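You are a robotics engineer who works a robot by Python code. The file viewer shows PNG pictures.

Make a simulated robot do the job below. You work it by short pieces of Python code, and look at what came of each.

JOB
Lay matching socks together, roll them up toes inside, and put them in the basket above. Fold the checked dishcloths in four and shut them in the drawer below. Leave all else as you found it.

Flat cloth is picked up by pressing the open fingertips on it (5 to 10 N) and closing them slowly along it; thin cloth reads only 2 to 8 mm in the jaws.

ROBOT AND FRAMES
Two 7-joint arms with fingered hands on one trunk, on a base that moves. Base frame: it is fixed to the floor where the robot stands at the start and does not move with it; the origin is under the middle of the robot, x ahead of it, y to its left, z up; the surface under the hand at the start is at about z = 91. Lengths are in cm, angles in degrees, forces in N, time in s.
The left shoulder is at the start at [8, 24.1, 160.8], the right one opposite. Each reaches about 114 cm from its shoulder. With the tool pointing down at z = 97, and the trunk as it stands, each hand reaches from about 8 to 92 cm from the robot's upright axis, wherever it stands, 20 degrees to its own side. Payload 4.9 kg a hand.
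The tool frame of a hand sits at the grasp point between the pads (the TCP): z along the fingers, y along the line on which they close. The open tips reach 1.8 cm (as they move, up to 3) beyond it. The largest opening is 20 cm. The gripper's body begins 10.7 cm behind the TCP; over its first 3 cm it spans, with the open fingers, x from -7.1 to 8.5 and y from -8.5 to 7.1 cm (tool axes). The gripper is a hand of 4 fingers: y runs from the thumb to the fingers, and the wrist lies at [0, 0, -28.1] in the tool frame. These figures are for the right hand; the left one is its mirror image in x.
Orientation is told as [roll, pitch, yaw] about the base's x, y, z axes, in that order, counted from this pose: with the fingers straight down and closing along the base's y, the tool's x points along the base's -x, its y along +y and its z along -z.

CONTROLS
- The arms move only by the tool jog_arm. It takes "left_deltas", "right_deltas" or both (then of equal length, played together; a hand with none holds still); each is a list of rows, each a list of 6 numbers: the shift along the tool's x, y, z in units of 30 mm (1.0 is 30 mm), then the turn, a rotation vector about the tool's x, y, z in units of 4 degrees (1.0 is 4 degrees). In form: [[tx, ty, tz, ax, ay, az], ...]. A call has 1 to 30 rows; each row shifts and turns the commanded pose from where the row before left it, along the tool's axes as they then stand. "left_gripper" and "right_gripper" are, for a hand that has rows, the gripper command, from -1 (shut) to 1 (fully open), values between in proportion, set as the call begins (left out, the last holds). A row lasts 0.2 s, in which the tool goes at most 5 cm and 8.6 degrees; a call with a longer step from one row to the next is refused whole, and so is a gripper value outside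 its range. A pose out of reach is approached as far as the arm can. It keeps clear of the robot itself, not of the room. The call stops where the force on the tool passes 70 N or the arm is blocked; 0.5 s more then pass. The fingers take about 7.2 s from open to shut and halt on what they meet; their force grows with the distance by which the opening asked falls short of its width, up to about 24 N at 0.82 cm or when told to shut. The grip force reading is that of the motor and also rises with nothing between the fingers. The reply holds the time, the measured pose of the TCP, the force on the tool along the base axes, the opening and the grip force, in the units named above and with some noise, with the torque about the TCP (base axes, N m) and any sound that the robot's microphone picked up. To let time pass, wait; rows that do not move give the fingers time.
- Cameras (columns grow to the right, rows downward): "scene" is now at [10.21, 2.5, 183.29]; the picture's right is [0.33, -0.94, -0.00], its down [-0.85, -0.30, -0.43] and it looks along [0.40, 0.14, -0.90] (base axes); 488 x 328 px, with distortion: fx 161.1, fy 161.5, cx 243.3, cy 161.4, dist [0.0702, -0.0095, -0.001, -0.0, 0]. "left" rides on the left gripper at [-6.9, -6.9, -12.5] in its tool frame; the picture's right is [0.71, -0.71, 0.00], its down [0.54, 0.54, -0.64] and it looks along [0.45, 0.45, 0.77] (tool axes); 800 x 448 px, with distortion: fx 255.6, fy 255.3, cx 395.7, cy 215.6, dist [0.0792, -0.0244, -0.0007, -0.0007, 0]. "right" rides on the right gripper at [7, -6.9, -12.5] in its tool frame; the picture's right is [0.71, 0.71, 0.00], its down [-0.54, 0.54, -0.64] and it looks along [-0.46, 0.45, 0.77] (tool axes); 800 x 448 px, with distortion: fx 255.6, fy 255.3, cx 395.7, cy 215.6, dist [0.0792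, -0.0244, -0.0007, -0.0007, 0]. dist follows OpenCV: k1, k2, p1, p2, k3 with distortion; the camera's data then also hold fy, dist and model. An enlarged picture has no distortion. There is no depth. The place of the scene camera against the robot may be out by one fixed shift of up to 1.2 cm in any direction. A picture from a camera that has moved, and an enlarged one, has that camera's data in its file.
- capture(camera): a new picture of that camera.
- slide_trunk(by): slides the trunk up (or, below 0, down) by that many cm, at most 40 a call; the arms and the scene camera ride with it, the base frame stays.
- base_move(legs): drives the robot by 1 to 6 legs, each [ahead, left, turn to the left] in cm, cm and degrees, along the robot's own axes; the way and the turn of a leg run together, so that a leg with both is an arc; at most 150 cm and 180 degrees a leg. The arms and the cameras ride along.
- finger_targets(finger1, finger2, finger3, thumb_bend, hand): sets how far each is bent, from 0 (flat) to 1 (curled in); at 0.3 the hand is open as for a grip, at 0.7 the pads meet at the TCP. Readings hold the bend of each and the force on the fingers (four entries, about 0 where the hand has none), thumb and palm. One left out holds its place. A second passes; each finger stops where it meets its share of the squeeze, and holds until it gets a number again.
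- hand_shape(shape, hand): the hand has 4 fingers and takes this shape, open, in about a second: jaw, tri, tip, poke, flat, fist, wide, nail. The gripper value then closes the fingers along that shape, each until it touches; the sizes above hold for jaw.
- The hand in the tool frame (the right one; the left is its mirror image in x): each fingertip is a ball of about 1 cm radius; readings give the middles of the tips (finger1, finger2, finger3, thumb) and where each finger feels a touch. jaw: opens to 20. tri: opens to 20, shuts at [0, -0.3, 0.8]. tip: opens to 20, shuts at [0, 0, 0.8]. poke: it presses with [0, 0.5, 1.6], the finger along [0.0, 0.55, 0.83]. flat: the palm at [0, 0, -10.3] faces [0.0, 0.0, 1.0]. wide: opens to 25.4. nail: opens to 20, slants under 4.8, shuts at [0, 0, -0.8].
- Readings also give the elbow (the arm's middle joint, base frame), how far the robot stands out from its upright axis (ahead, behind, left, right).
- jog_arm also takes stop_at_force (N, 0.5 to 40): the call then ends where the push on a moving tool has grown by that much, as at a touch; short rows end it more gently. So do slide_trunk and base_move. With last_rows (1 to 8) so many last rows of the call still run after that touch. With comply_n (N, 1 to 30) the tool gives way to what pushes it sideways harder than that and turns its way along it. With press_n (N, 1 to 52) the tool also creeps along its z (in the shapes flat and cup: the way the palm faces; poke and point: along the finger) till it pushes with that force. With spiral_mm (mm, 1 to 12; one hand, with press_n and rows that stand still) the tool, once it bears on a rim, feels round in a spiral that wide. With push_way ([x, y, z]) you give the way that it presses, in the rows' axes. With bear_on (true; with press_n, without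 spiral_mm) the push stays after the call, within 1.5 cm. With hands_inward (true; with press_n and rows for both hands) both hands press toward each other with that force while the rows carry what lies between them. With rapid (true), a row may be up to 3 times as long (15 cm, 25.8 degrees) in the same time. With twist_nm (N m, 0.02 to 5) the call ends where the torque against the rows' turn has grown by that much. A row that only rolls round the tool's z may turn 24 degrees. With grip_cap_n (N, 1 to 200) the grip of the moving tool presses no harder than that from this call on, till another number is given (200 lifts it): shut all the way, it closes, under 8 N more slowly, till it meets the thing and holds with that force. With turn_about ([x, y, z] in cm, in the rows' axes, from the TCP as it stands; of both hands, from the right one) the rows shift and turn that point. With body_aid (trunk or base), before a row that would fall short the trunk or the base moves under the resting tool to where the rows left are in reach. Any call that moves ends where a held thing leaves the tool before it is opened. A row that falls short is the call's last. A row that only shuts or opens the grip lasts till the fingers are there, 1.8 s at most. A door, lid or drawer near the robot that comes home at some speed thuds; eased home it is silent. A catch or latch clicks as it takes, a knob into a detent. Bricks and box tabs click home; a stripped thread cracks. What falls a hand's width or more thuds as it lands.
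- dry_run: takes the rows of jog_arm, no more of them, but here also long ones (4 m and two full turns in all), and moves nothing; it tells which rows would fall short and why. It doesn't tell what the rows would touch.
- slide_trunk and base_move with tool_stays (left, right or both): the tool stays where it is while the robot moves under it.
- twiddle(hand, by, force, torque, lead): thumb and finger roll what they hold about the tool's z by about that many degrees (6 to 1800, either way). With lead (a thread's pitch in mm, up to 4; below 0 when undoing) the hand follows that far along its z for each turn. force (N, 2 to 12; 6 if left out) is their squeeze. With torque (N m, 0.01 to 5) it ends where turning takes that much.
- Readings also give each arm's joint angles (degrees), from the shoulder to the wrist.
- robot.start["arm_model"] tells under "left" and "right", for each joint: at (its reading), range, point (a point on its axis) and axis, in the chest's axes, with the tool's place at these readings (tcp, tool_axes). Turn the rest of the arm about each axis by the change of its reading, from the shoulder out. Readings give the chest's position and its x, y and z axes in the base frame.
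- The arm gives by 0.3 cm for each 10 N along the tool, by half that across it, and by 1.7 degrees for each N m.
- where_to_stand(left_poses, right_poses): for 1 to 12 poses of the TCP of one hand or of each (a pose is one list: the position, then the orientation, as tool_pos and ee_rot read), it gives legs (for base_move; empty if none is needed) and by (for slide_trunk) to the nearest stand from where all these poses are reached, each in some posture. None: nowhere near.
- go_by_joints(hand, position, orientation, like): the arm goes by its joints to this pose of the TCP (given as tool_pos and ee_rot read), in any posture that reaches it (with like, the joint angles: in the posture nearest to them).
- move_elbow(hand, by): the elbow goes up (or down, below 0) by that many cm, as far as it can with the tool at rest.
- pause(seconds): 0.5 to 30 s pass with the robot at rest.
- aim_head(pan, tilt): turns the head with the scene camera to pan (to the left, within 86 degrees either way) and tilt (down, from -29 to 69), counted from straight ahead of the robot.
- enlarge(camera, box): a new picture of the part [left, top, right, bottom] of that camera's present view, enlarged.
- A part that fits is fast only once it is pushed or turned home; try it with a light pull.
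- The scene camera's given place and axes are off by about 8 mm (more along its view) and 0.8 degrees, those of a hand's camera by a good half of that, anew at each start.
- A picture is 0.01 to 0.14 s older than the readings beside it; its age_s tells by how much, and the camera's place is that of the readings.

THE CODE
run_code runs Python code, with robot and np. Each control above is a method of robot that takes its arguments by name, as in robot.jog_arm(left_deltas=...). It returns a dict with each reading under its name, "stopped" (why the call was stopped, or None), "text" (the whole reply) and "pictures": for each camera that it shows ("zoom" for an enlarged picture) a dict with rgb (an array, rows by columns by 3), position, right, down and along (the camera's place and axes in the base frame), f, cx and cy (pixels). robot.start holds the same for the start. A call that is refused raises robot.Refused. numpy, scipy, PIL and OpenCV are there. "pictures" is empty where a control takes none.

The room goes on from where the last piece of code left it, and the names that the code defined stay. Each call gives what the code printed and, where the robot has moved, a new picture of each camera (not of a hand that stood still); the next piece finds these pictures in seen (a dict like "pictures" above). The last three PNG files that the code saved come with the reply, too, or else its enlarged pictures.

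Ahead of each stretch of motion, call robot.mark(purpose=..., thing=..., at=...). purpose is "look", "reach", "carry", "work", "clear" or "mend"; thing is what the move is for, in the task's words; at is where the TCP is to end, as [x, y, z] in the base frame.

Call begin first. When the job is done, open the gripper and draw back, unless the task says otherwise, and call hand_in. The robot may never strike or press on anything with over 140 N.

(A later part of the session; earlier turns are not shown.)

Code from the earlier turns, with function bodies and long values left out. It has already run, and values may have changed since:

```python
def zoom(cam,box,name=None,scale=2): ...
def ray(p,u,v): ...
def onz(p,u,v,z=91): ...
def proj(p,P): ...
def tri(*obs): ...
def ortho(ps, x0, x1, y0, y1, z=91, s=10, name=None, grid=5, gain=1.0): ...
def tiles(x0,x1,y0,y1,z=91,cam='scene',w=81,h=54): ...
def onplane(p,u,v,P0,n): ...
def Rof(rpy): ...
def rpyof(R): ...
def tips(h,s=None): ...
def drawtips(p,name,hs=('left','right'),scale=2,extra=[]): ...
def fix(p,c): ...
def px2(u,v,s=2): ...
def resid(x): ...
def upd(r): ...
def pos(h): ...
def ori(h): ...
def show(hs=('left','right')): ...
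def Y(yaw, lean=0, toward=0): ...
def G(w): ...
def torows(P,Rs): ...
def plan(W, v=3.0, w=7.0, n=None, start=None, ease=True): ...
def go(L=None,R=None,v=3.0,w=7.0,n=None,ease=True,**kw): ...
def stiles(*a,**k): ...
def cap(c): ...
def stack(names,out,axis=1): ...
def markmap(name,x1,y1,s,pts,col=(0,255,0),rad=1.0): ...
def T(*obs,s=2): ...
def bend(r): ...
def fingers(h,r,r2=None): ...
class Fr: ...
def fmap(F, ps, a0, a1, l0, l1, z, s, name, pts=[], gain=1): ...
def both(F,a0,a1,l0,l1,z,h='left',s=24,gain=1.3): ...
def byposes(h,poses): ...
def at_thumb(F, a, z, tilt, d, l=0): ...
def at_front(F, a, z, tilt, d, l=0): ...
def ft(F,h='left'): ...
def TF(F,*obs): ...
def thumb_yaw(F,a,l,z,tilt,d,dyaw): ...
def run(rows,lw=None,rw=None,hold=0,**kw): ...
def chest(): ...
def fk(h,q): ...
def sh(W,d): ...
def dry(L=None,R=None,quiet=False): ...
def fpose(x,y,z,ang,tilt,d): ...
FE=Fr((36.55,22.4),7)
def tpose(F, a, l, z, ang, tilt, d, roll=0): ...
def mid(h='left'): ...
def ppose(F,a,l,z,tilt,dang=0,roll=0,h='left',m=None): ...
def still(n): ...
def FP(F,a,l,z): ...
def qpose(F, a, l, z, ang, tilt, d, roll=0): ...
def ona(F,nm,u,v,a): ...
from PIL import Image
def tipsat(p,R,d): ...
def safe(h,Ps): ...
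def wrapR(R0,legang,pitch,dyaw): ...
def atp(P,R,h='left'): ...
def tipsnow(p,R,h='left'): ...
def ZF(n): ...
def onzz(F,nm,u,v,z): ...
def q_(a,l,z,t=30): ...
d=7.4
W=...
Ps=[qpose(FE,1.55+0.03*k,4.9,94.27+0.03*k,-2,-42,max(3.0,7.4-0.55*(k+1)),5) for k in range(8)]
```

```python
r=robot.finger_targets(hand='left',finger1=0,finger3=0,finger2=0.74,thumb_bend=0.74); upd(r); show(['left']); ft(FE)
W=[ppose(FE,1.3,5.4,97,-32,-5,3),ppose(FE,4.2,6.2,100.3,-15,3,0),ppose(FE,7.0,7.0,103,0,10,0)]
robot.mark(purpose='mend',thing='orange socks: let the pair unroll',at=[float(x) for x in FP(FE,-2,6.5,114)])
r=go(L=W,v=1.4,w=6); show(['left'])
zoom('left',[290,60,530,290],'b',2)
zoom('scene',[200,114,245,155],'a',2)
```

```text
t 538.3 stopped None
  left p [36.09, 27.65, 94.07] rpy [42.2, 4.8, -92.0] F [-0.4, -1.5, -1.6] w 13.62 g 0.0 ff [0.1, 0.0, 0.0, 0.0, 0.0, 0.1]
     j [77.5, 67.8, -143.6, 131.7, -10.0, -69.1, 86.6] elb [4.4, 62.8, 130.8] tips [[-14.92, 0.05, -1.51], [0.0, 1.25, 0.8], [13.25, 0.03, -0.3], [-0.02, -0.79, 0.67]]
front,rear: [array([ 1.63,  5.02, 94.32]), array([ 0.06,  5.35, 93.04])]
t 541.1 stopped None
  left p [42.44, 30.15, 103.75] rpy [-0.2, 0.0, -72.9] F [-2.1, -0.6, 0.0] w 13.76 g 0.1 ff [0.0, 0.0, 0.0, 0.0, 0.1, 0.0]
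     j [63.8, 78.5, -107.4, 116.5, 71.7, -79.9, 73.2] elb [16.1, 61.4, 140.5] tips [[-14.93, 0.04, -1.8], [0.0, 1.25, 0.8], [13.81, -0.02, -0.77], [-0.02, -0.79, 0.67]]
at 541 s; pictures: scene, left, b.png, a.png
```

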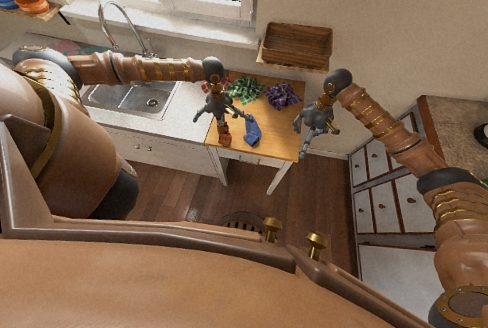

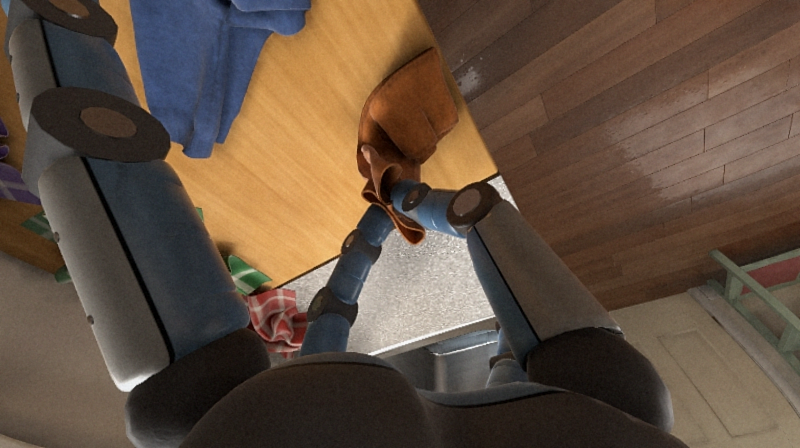

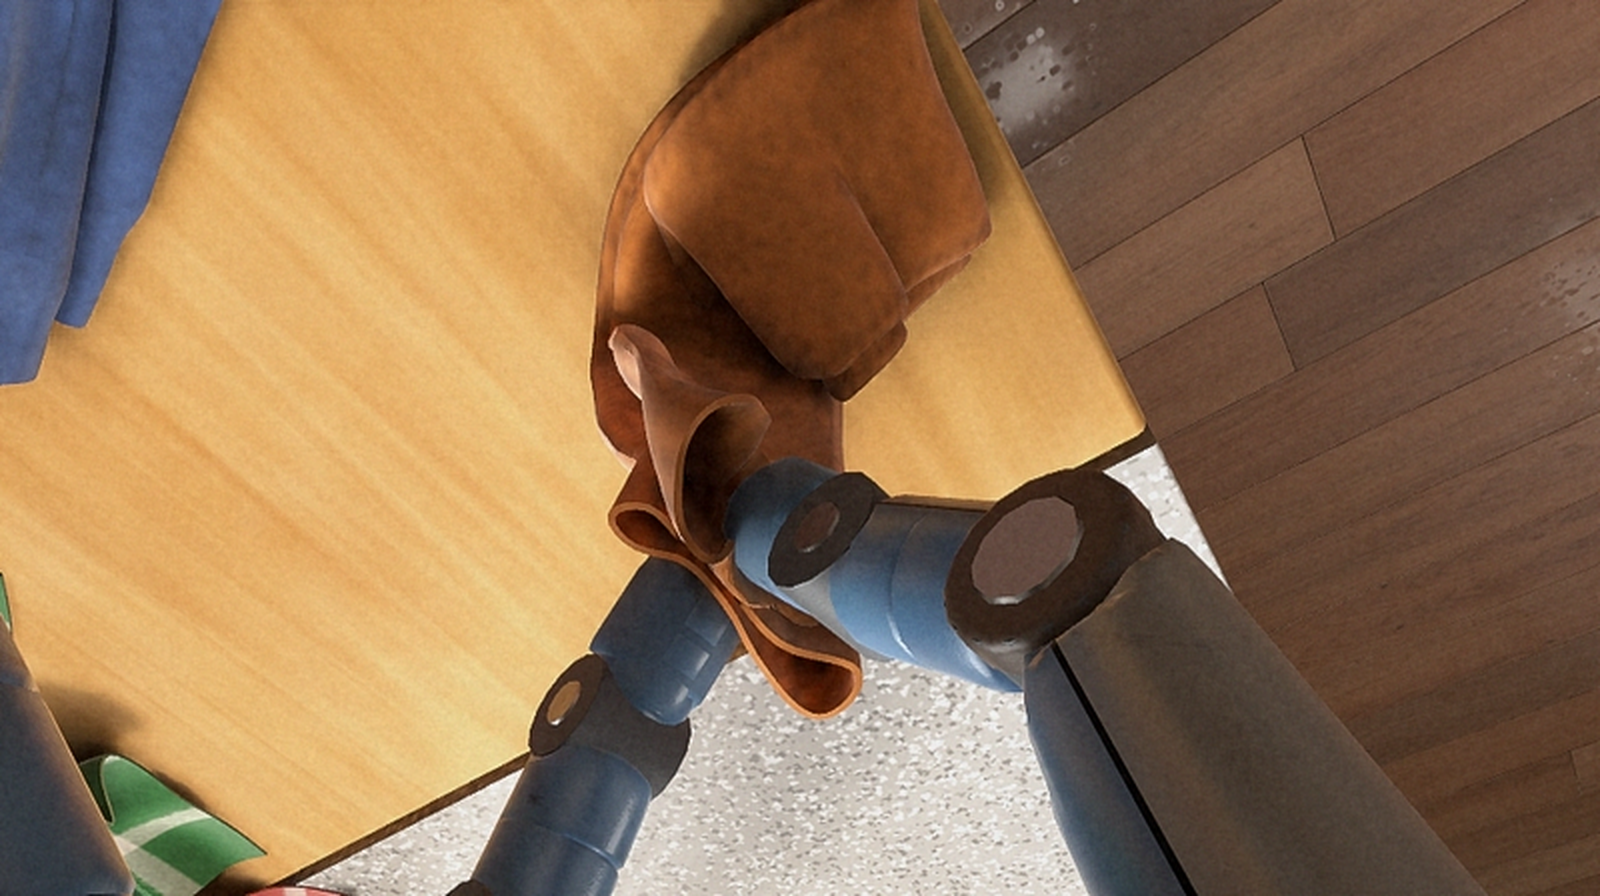

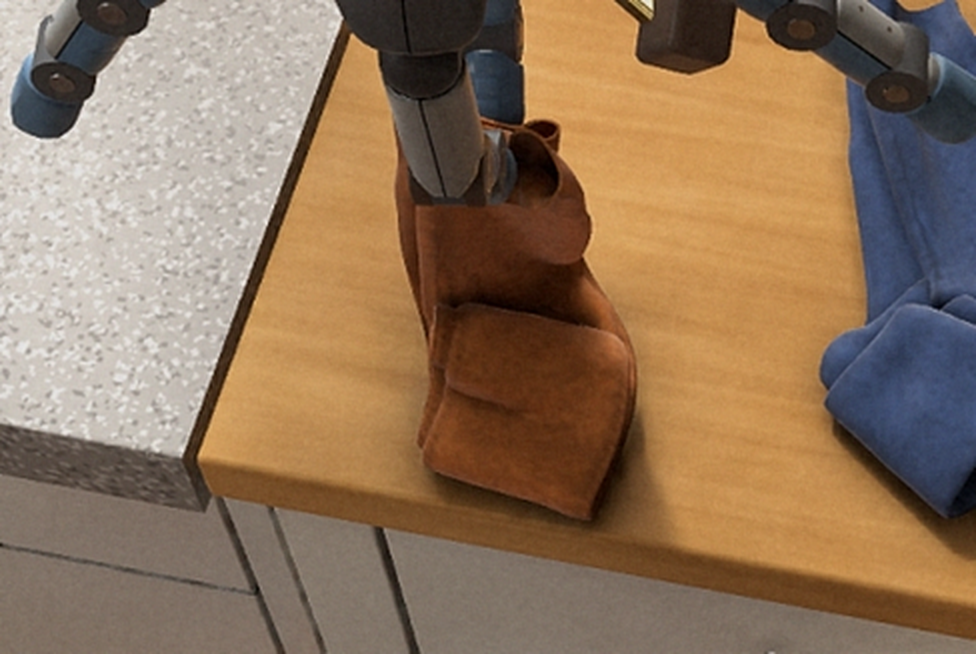

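```python
W=[ppose(FE,6,7,109,0,10,0),ppose(FE,2.5,6.8,116,0,8,0),ppose(FE,-2.5,6.5,116.5,0,6,0)]
if dry(L=W):
    r=go(L=W,v=1.8,w=6); show(['left'])
zoom('left',[290,60,530,290],'b',2)
zoom('scene',[185,114,245,165],'a',2)
```

```text
every row is in reach
t 544.6 stopped None
  left p [33.06, 28.49, 117.23] rpy [-0.3, 0.0, -76.8] F [-0.5, -0.5, 0.5] w 13.76 g 0.0 ff [0.1, 0.0, 0.0, 0.1, 0.1, 0.0]
     j [70.0, 87.2, -96.7, 136.3, 83.2, -87.4, 79.9] elb [12.5, 64.6, 147.9] tips [[-14.93, 0.04, -1.8], [0.0, 1.25, 0.8], [14.02, -0.02, -1.01], [-0.02, -0.79, 0.67]]
at 546 s; pictures: scene, left, b.png, a.png
```

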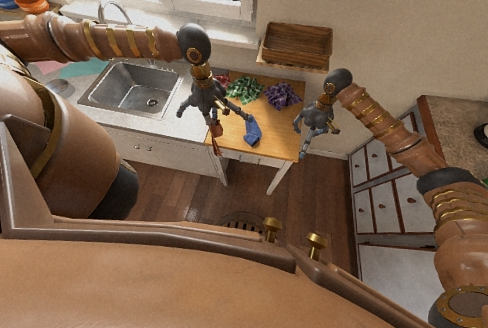

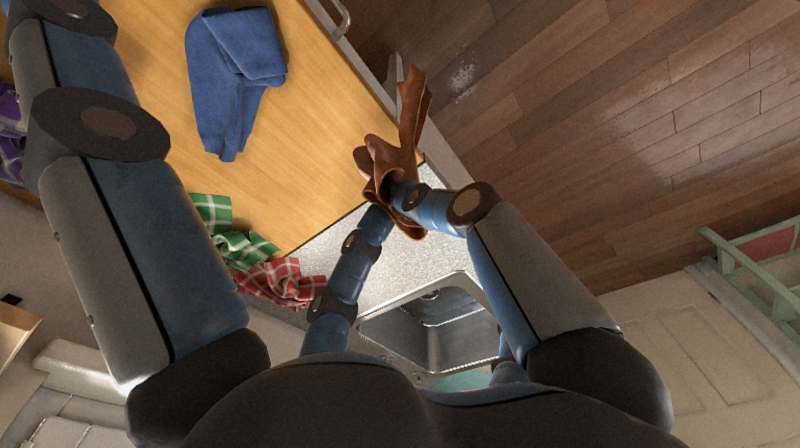

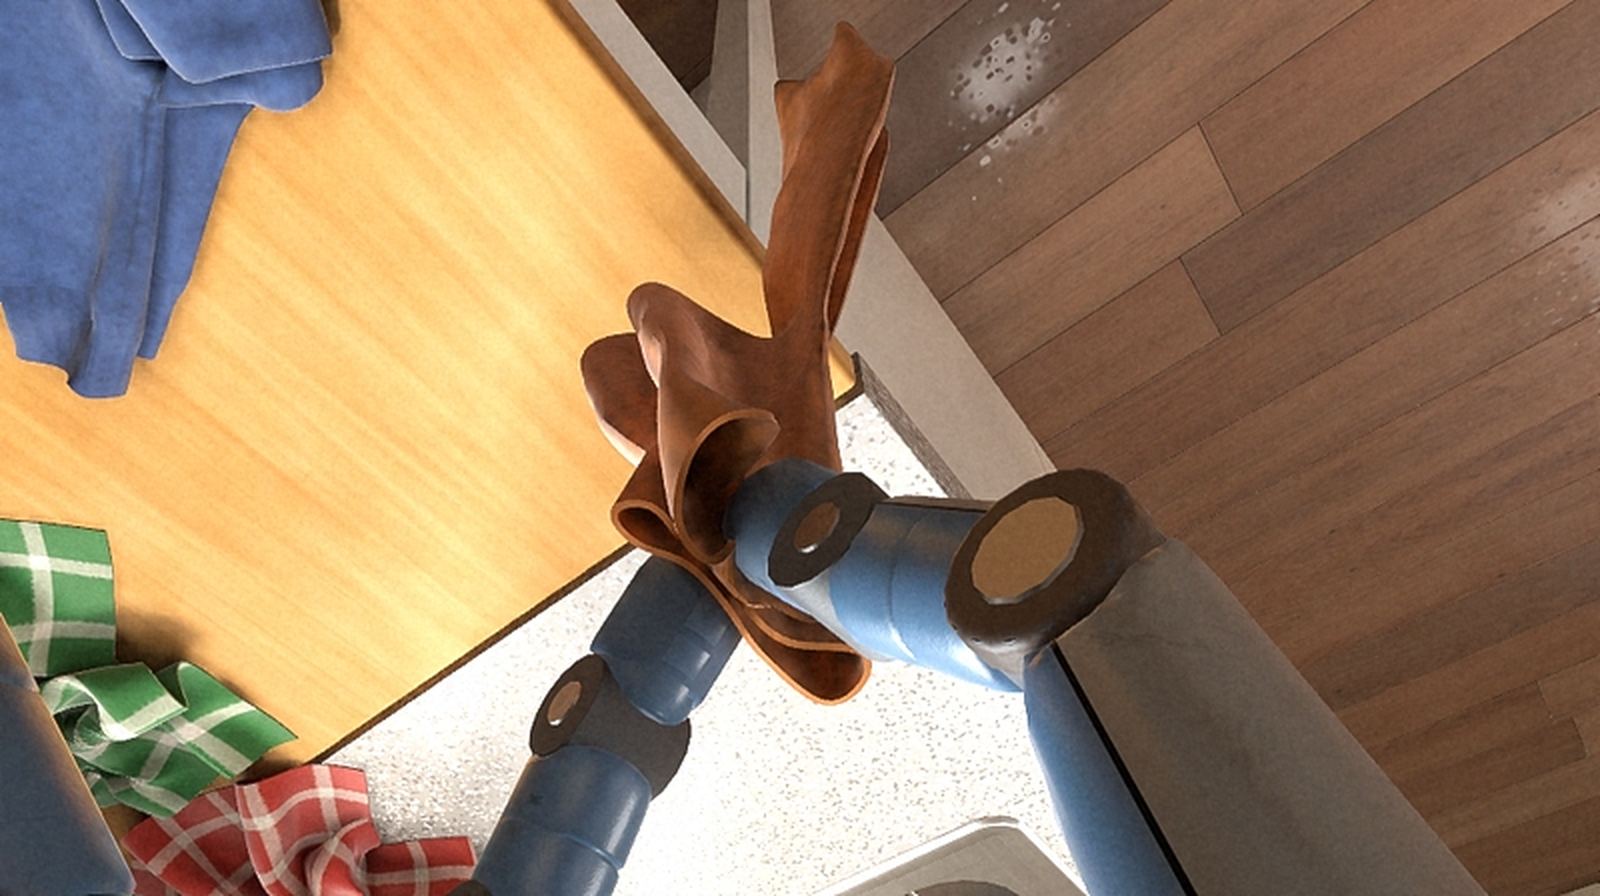

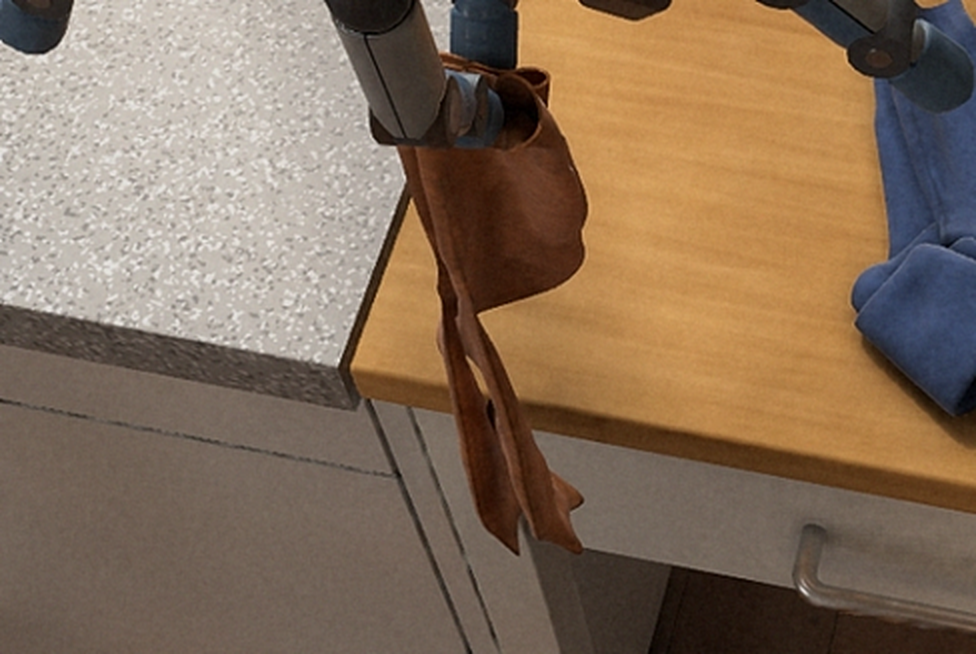

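```python
print(TF(FE,('b',845,22),('a',580,550)),TF(FE,('b',778,85),('a',583,500)),TF(FE,('b',886,130),('a',518,552)),TF(FE,('b',825,330),('a',470,300)),TF(FE,('b',650,285),('a',583,250)))
```

```text
(array([-7.19,  5.16, 92.33]), [0.92, 0.92]) (array([-4.21,  5.78, 90.9 ]), [0.71, 0.71]) (array([-6.43,  8.93, 89.74]), [1.43, 1.43]) (array([ -3.56,   8.37, 105.32]), [0.54, 0.54]) (array([ -0.71,   4.77, 105.29]), [0.48, 0.48])
at 546 s; pictures: none, as the robot has not moved
```

```python
p=cap('right'); uv=proj(p,np.array([FP(FE,-4,6,91),FP(FE,-3,6,105),FP(FE,-3,6,116)])); print(uv)
Image.fromarray(p['rgb']).resize((1600,896),Image.LANCZOS).save('r.png')
zoom('scene',[200,120,235,160],'a',2)
zoom('left',[360,55,460,175],'b',2)
```

```text
[[   711.81    236.79]
 [   818.16    344.05]
 [-10000.   -10000.  ]]
at 550 s; pictures: r.png, a.png, b.png
```

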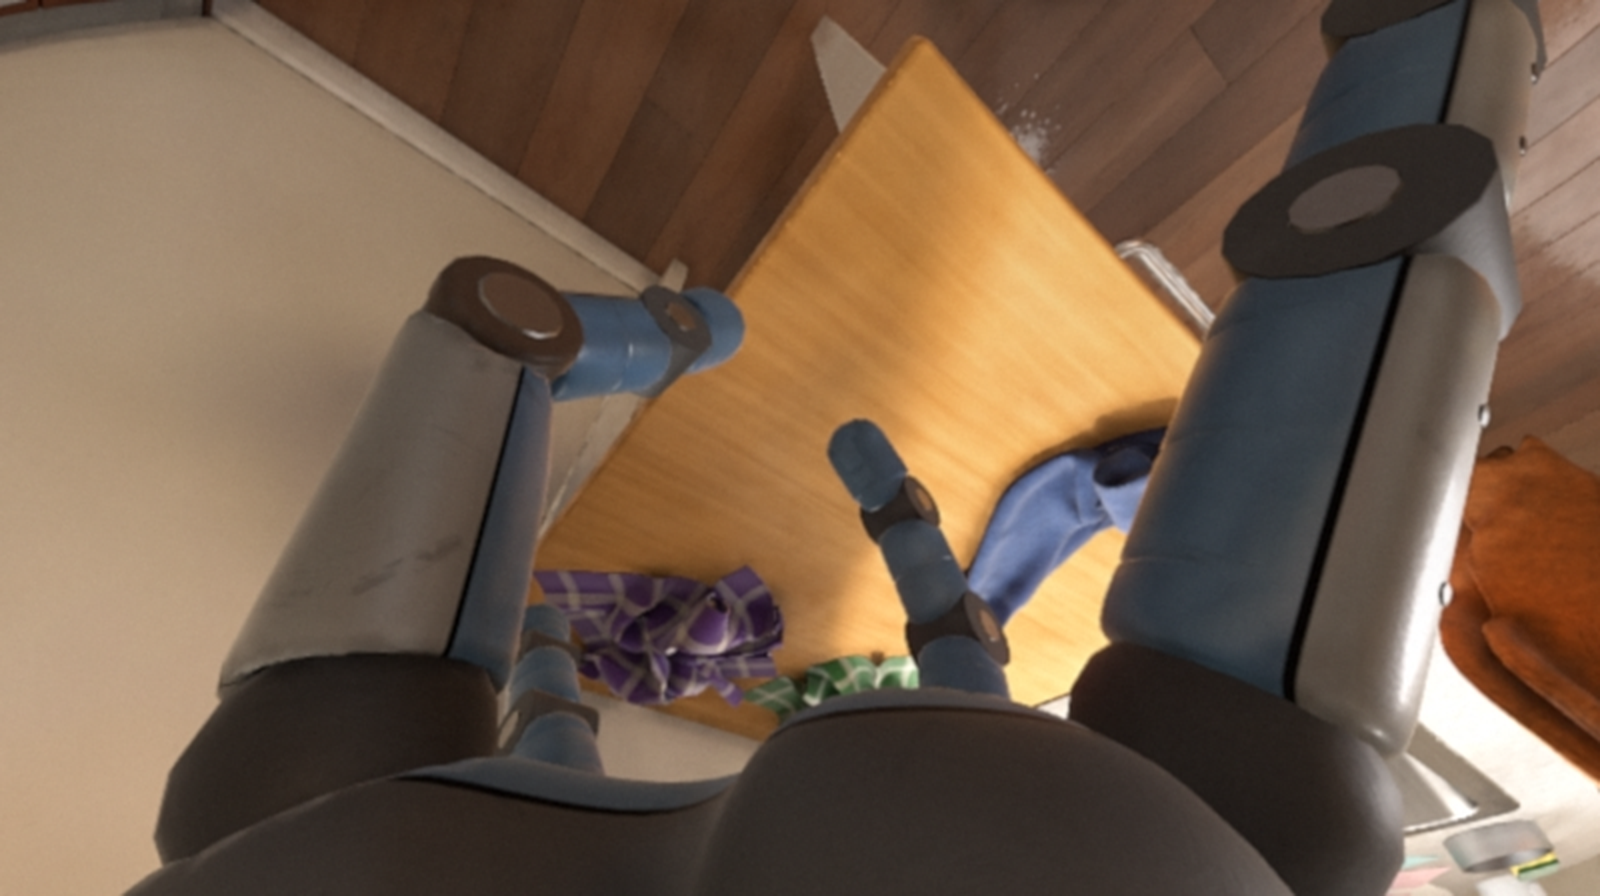

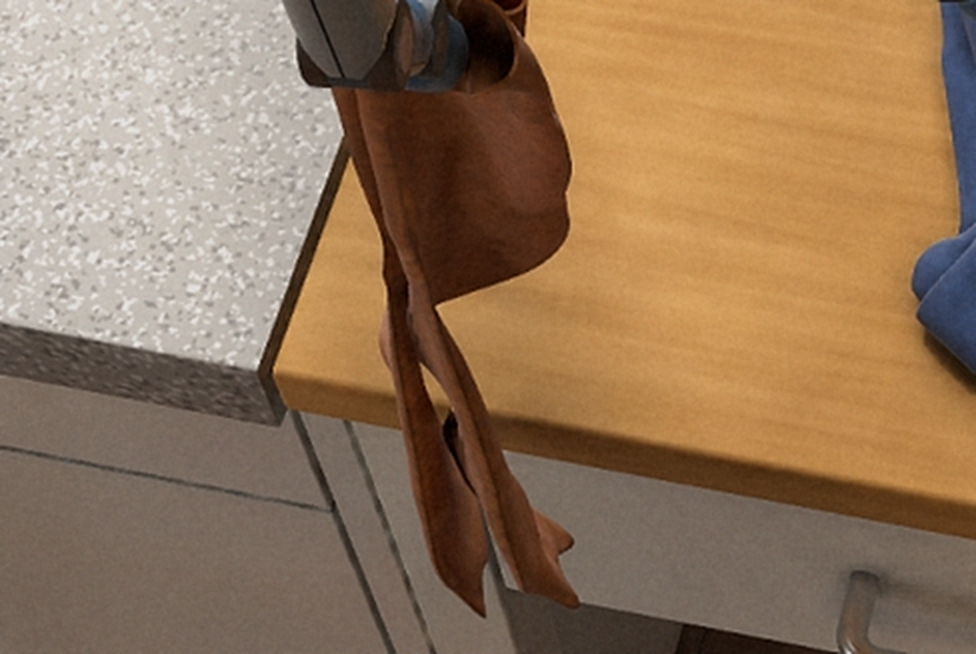

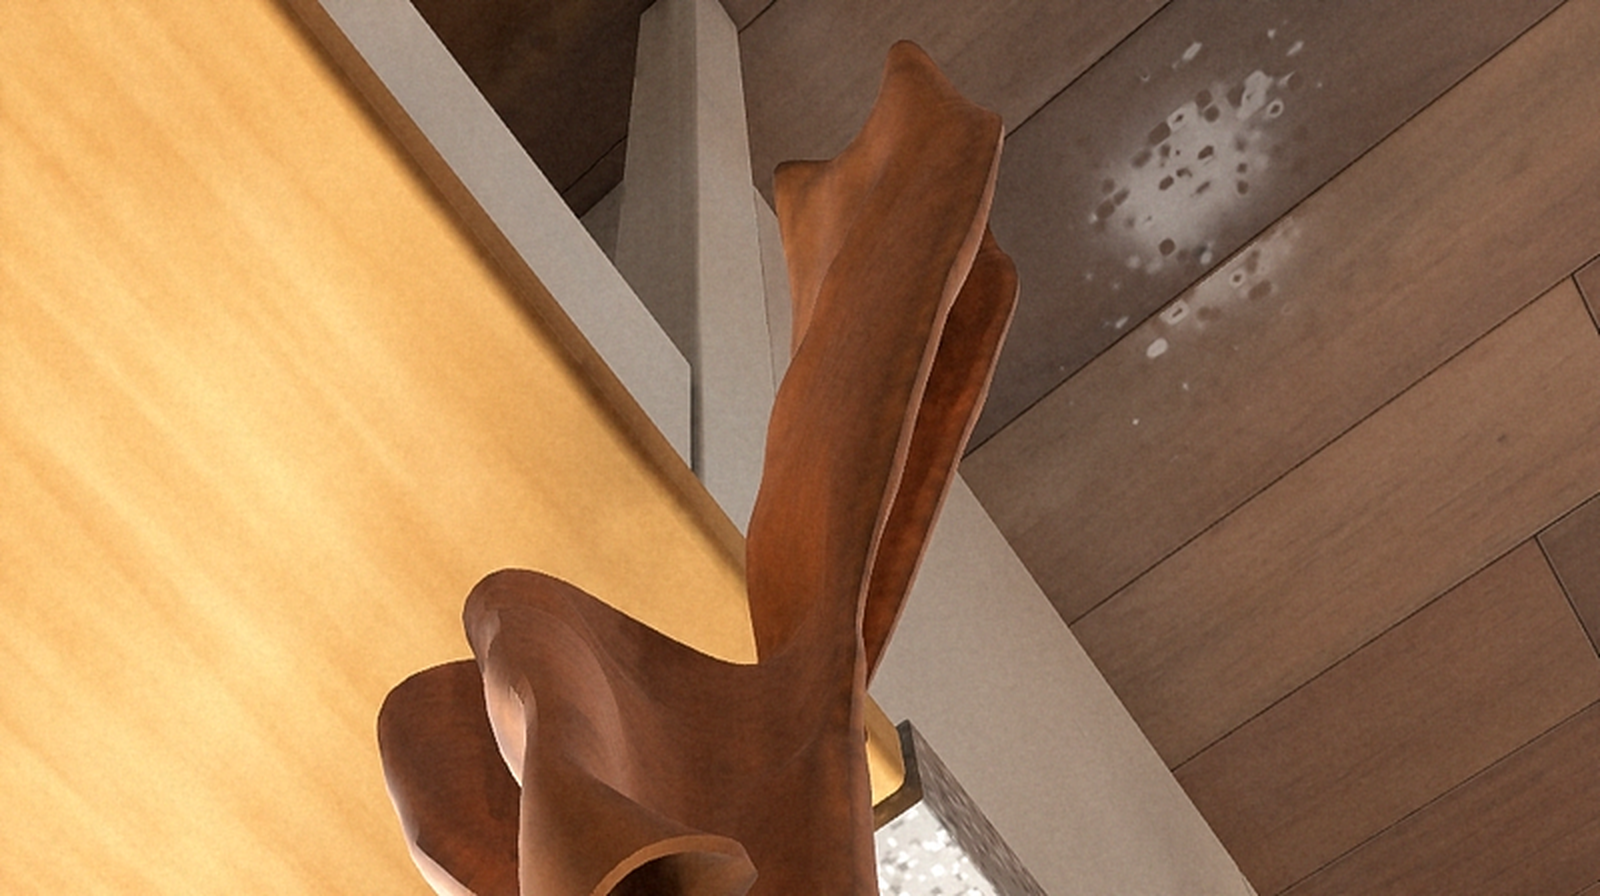

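```python
W=[ppose(FE,-2.5,4.5,112.5,0,-80,0)]
robot.mark(purpose='carry',thing='orange socks: lay them out with the toes over the edge',at=[float(x) for x in FP(FE,20,15,94)])
if dry(L=W):
    r=go(L=W,v=1.5,w=6); show(['left'])
zoom('scene',[195,114,245,165],'a',2)
zoom('left',[290,40,530,290],'b',2)
```

```text
every row is in reach
t 554.4 stopped None
  left p [33.49, 26.77, 113.2] rpy [0.2, 0.4, -163.1] F [-0.8, -0.3, 0.7] w 13.76 g 0.0 ff [0.0, 0.0, 0.0, 0.0, 0.0, 0.1]
     j [66.2, 89.7, -104.5, 135.3, 78.7, -79.9, -3.0] elb [15.0, 63.4, 149.4] tips [[-14.93, 0.04, -1.8], [0.06, 1.3, 0.8], [14.02, -0.02, -1.01], [-0.02, -0.79, 0.67]]
at 555 s; pictures: scene, left, a.png, b.png
```

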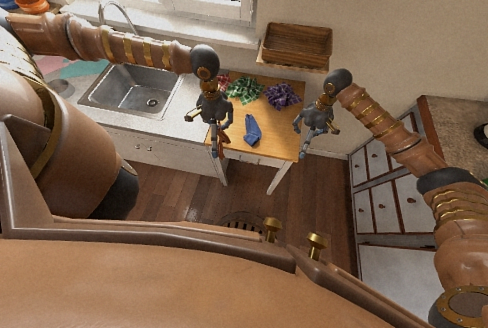

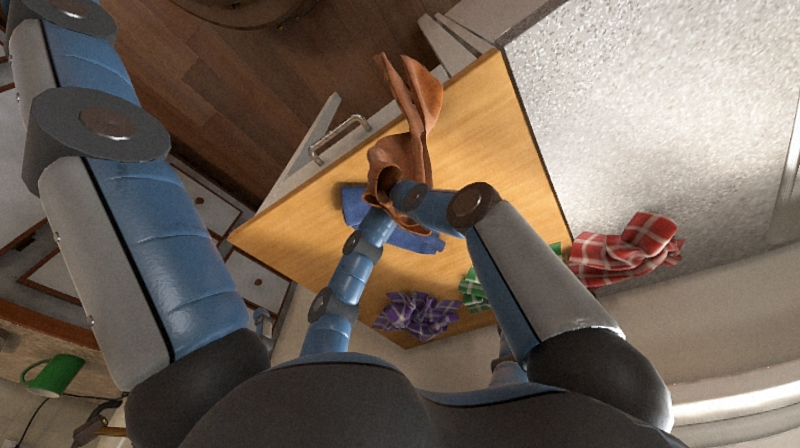

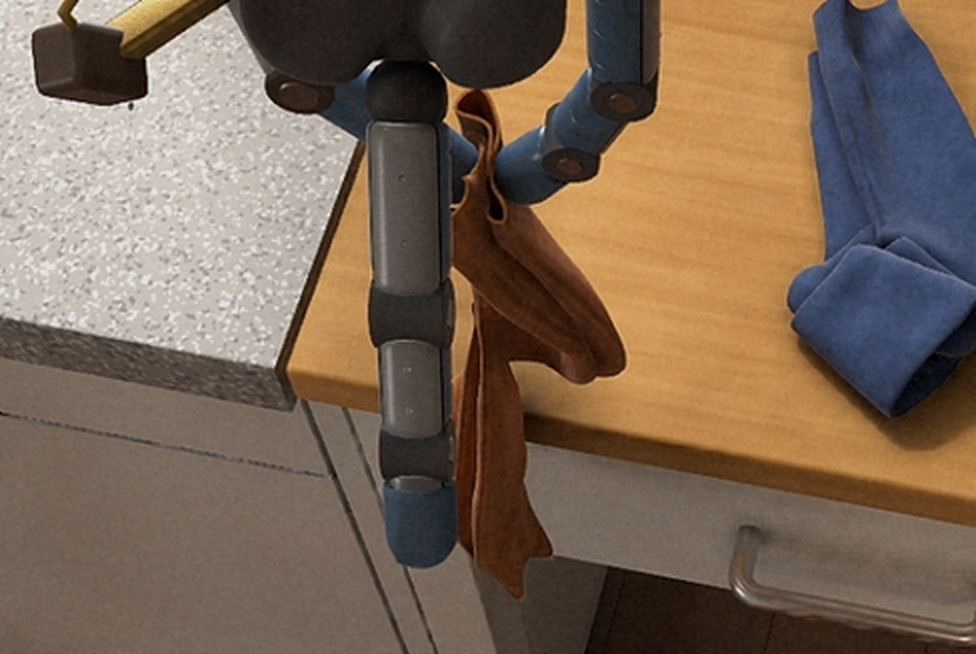

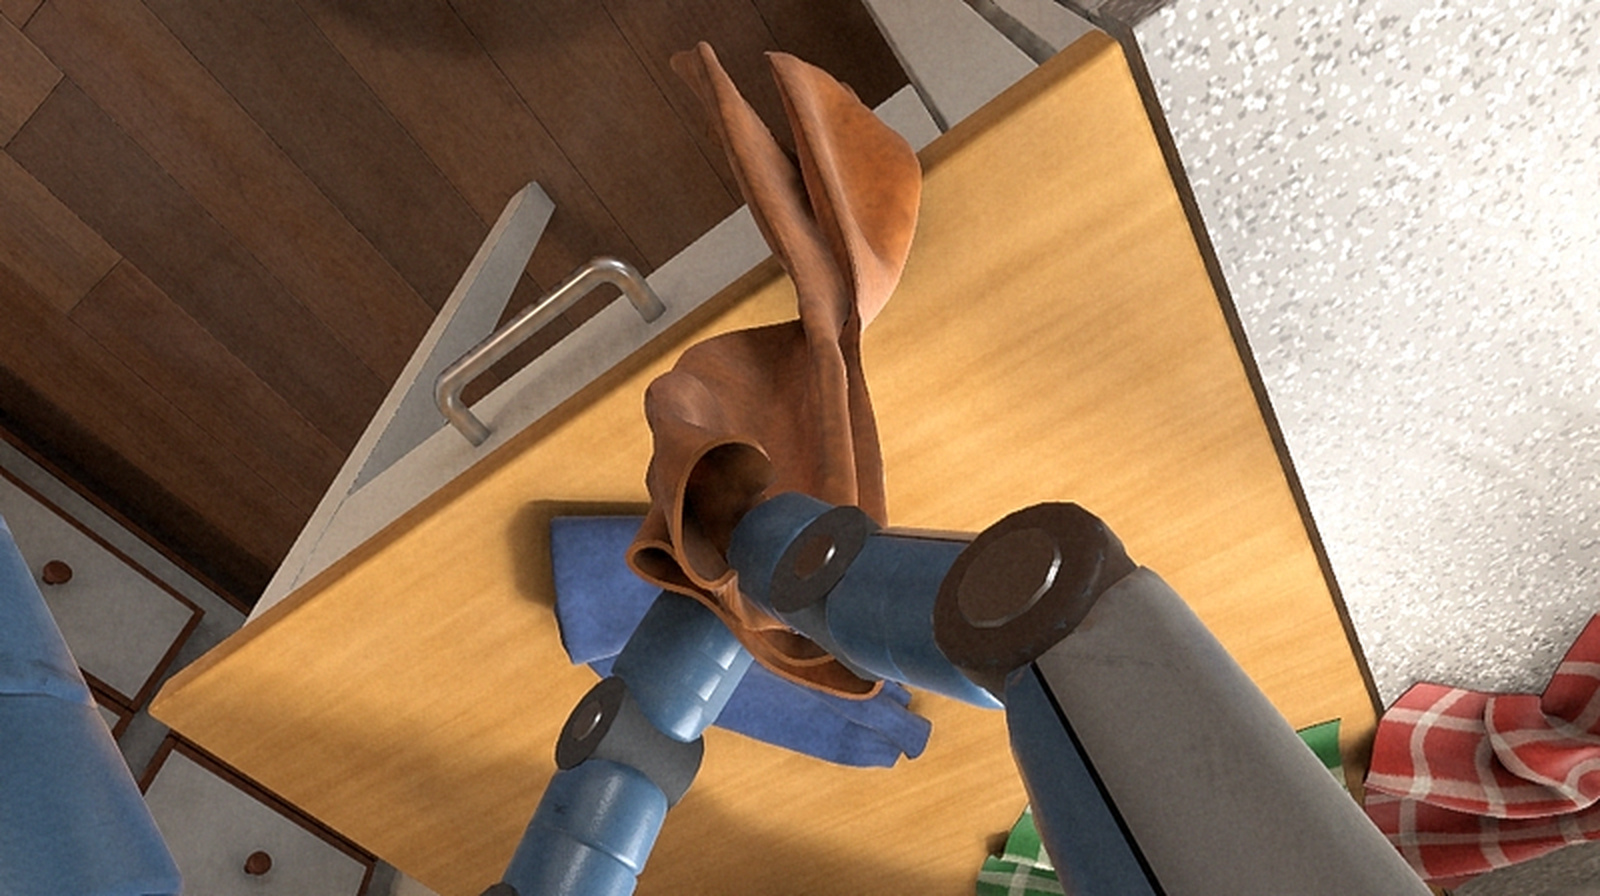

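```python
r=go(L=[ppose(FE,-6,4.5,112.5,0,-80,0)],v=1.0,hold=3); show(['left'])
zoom('scene',[195,119,245,170],'a',2)
zoom('left',[290,40,530,290],'b',2)
```

```text
t 556.2 stopped None
  left p [30.01, 26.43, 113.25] rpy [-0.2, -0.1, -163.2] F [0.4, -0.5, 1.5] w 13.76 g 0.0 ff [0.1, 0.1, 0.1, 0.0, 0.0, 0.0]
     j [67.5, 90.1, -105.5, 140.0, 78.0, -80.2, 0.3] elb [14.1, 63.9, 149.5] tips [[-14.93, 0.04, -1.8], [0.06, 1.3, 0.8], [14.02, -0.02, -1.01], [-0.02, -0.79, 0.67]]
at 557 s; pictures: scene, left, a.png, b.png
```

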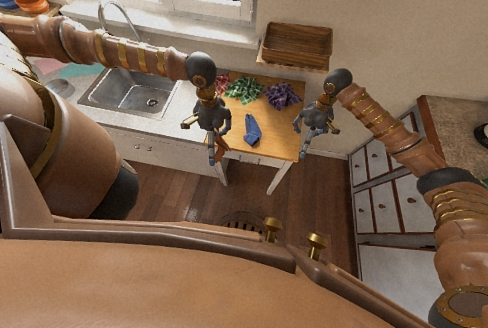

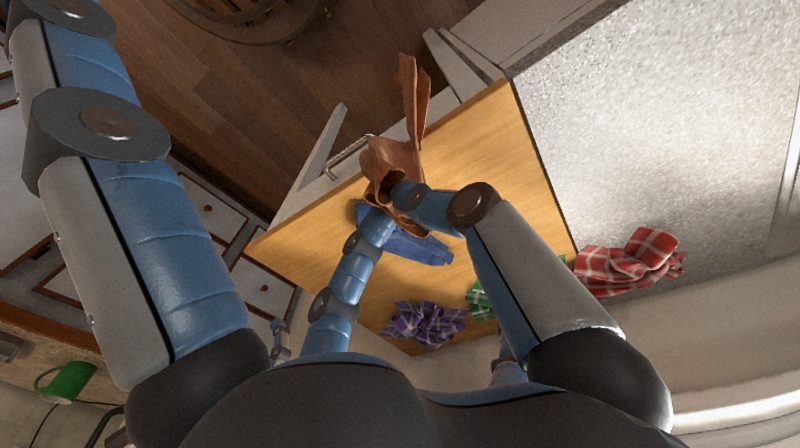

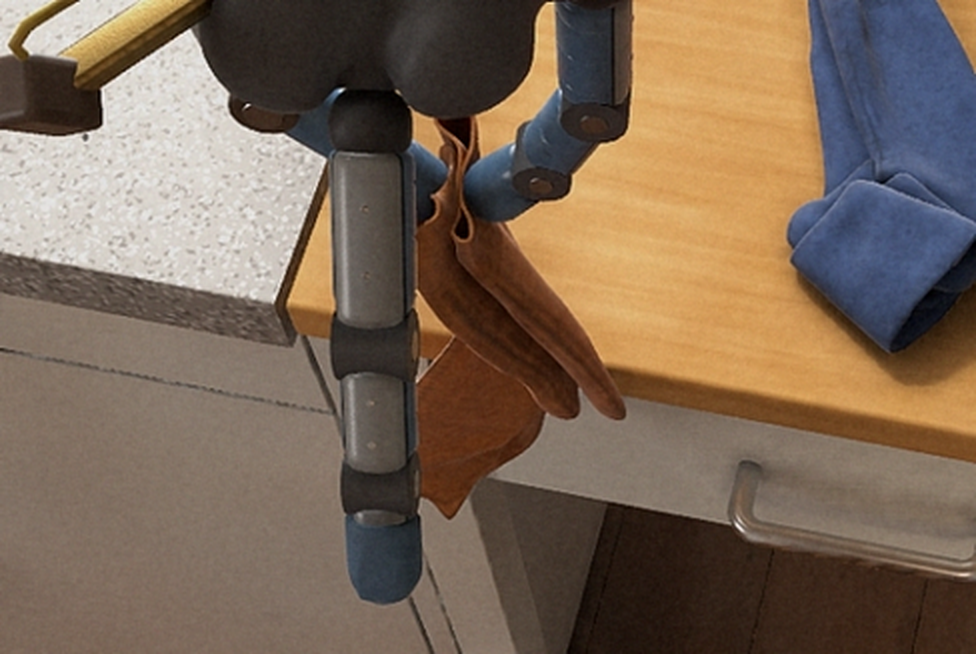

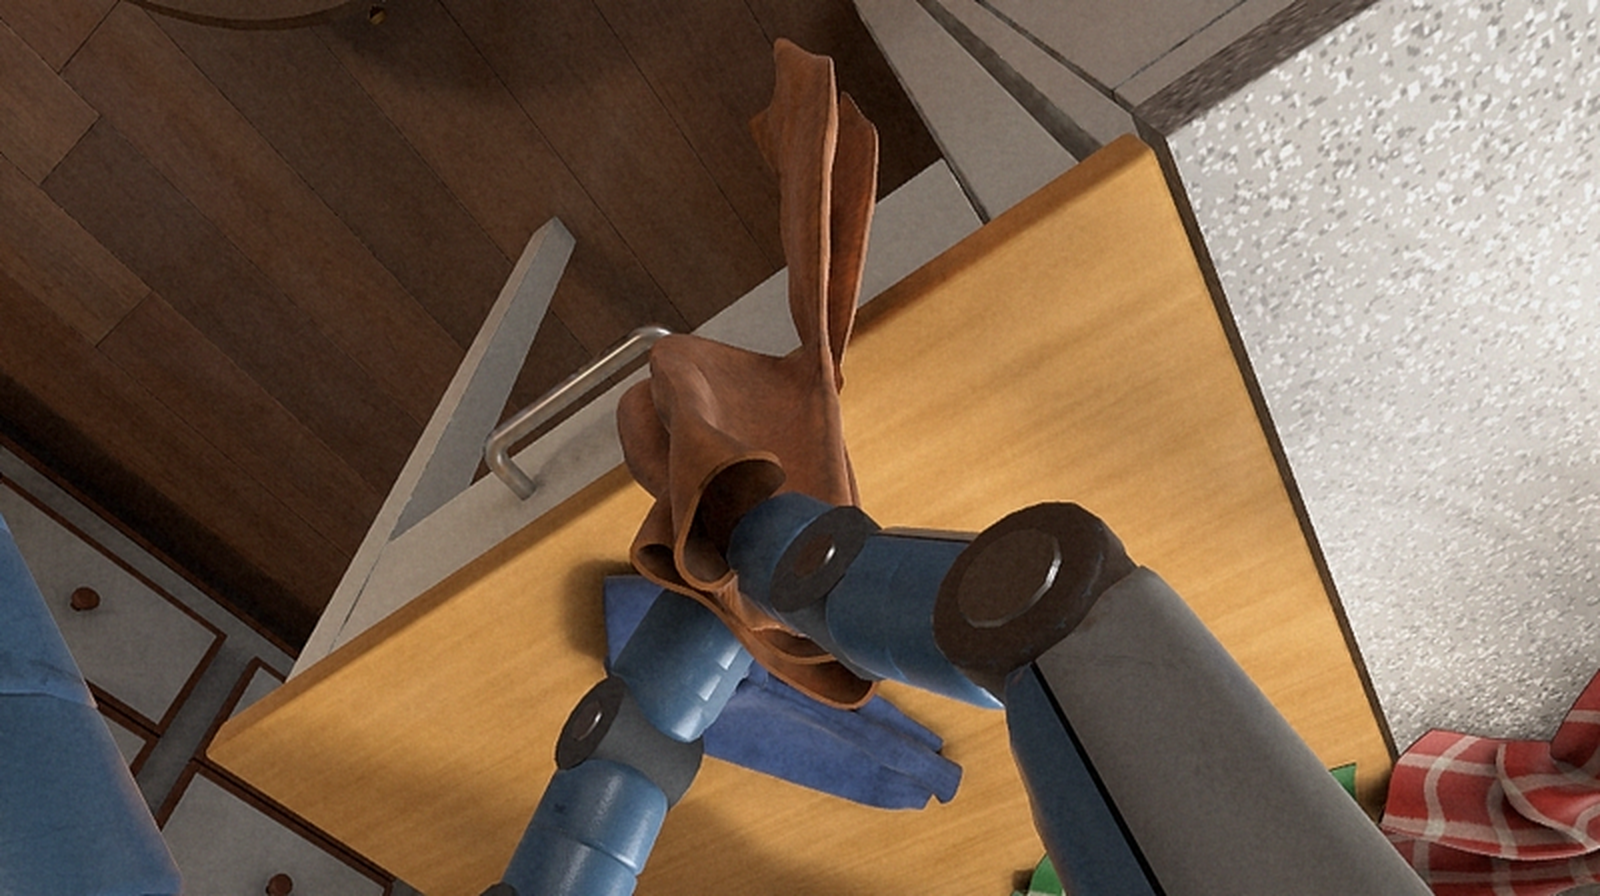

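```python
W=[ppose(FE,-1,4,112.3,0,-78,0),ppose(FE,4,5.3,111.8,0,-58,0),ppose(FE,9,7.8,109.3,2,-28,0),ppose(FE,13.8,10.8,105.3,10,0,0)]
if dry(L=W):
    r=go(L=W,v=1.6,w=7); show(['left'])
zoom('scene',[195,110,245,160],'a',2)
zoom('left',[250,0,530,290],'b',2)
```

```text
every row is in reach
t 562.4 stopped None
  left p [48.74, 34.73, 106.11] rpy [-10.0, 0.0, -82.9] F [-0.5, -1.2, 1.5] w 13.76 g 0.1 ff [0.1, 0.1, 0.0, 0.1, 0.0, 0.0]
     j [57.8, 81.2, -102.7, 97.8, 86.7, -85.2, 48.1] elb [20.2, 59.2, 142.9] tips [[-14.93, 0.04, -1.8], [-0.08, 1.36, 0.8], [14.02, -0.02, -1.01], [-0.02, -0.79, 0.67]]
at 563 s; pictures: scene, left, a.png, b.png
```

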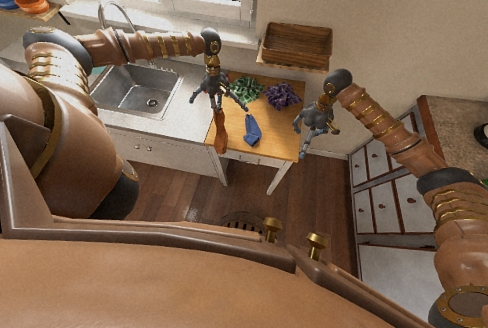

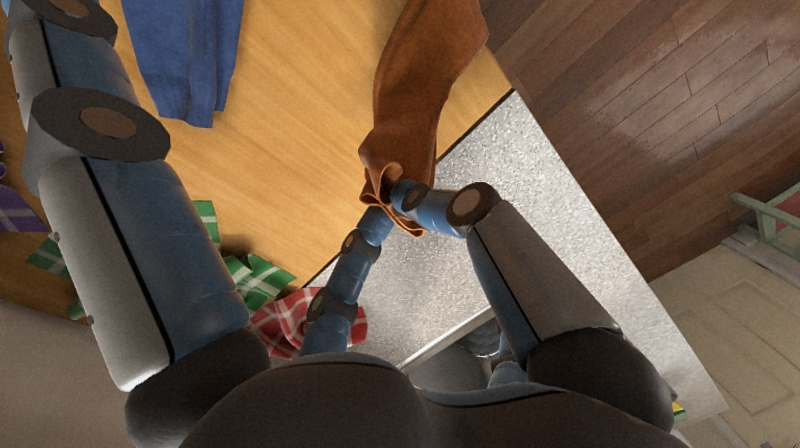

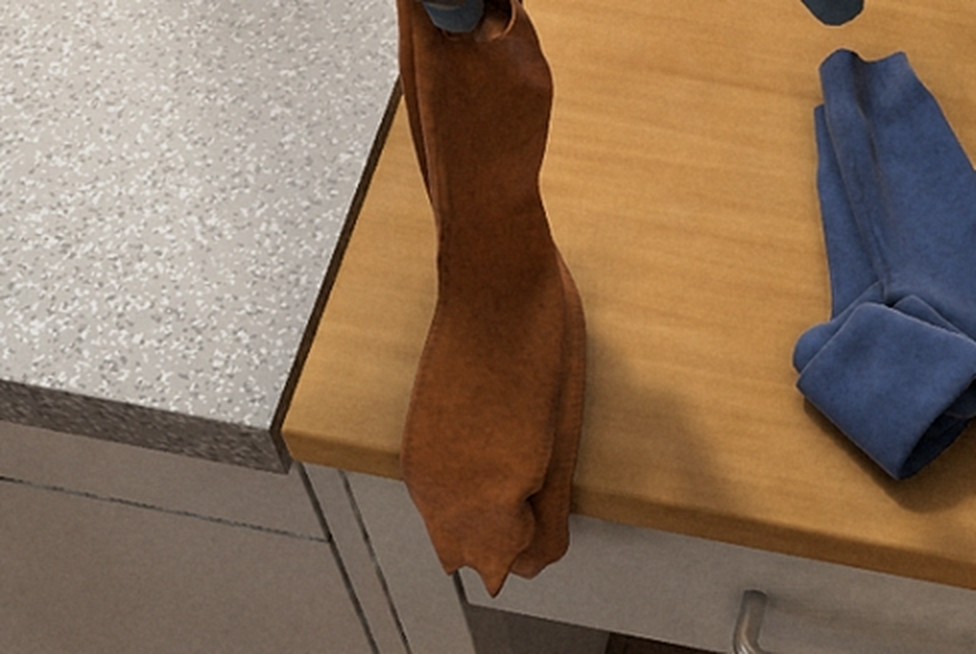

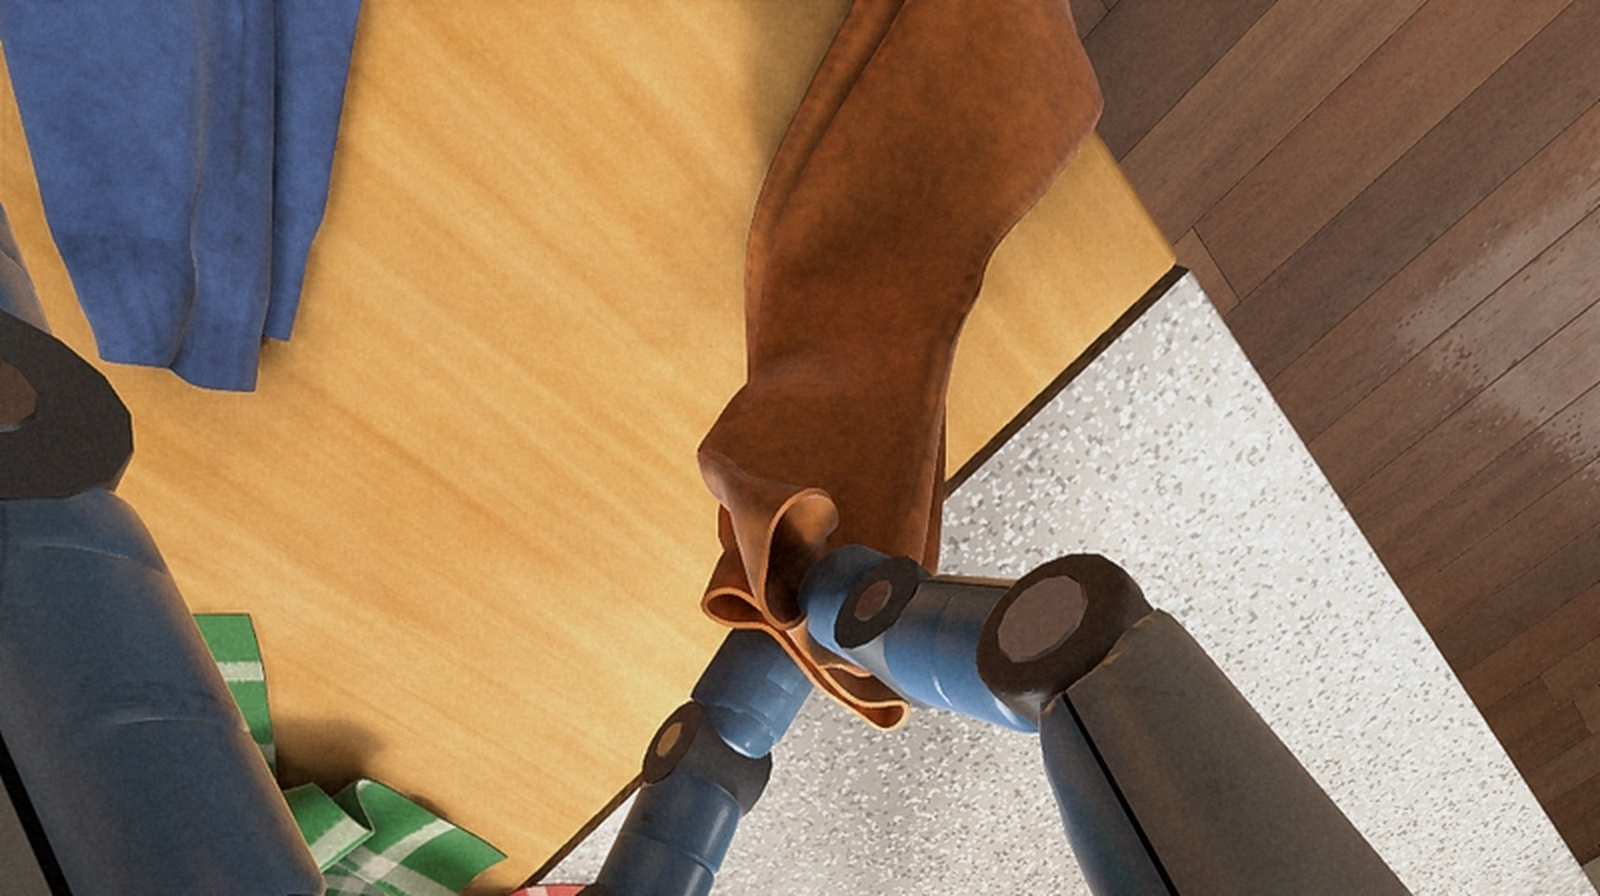

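```python
W=[ppose(FE,17.4,13.8,100.5,24,20,0),ppose(FE,19.2,15.5,96.3,36,33,0),ppose(FE,19.7,15.9,94.0,42,36,0)]
for P in W: print(tipsnow(*P).tolist())
if dry(L=W):
    r=go(L=W,v=1.4,w=7); show(['left'])
zoom('scene',[195,110,245,160],'a',2)
both(FE,-6,26,-2,24,91.8,'left',26)
```

```text
[[23.2, 0.1, 102.9], [18.3, 14.1, 100.0], [13.0, 27.2, 102.2], [16.5, 13.5, 101.0]]
[[28.4, 3.7, 98.5], [19.9, 15.9, 95.6], [12.2, 27.7, 97.9], [18.5, 15.1, 97.0]]
[[29.7, 4.8, 96.0], [20.3, 16.3, 93.2], [12.2, 27.8, 95.5], [19.1, 15.5, 94.8]]
left hand would fall short: row 7 (row 7: the arm is stretched; short by 0.7 cm and 2.0 degrees; the last pose is in reach with the trunk moved by -5.0 cm; with body_aid the robot looks for a place from which the rows are in reach)
at 566 s; pictures: scene, a.png, o.png
```

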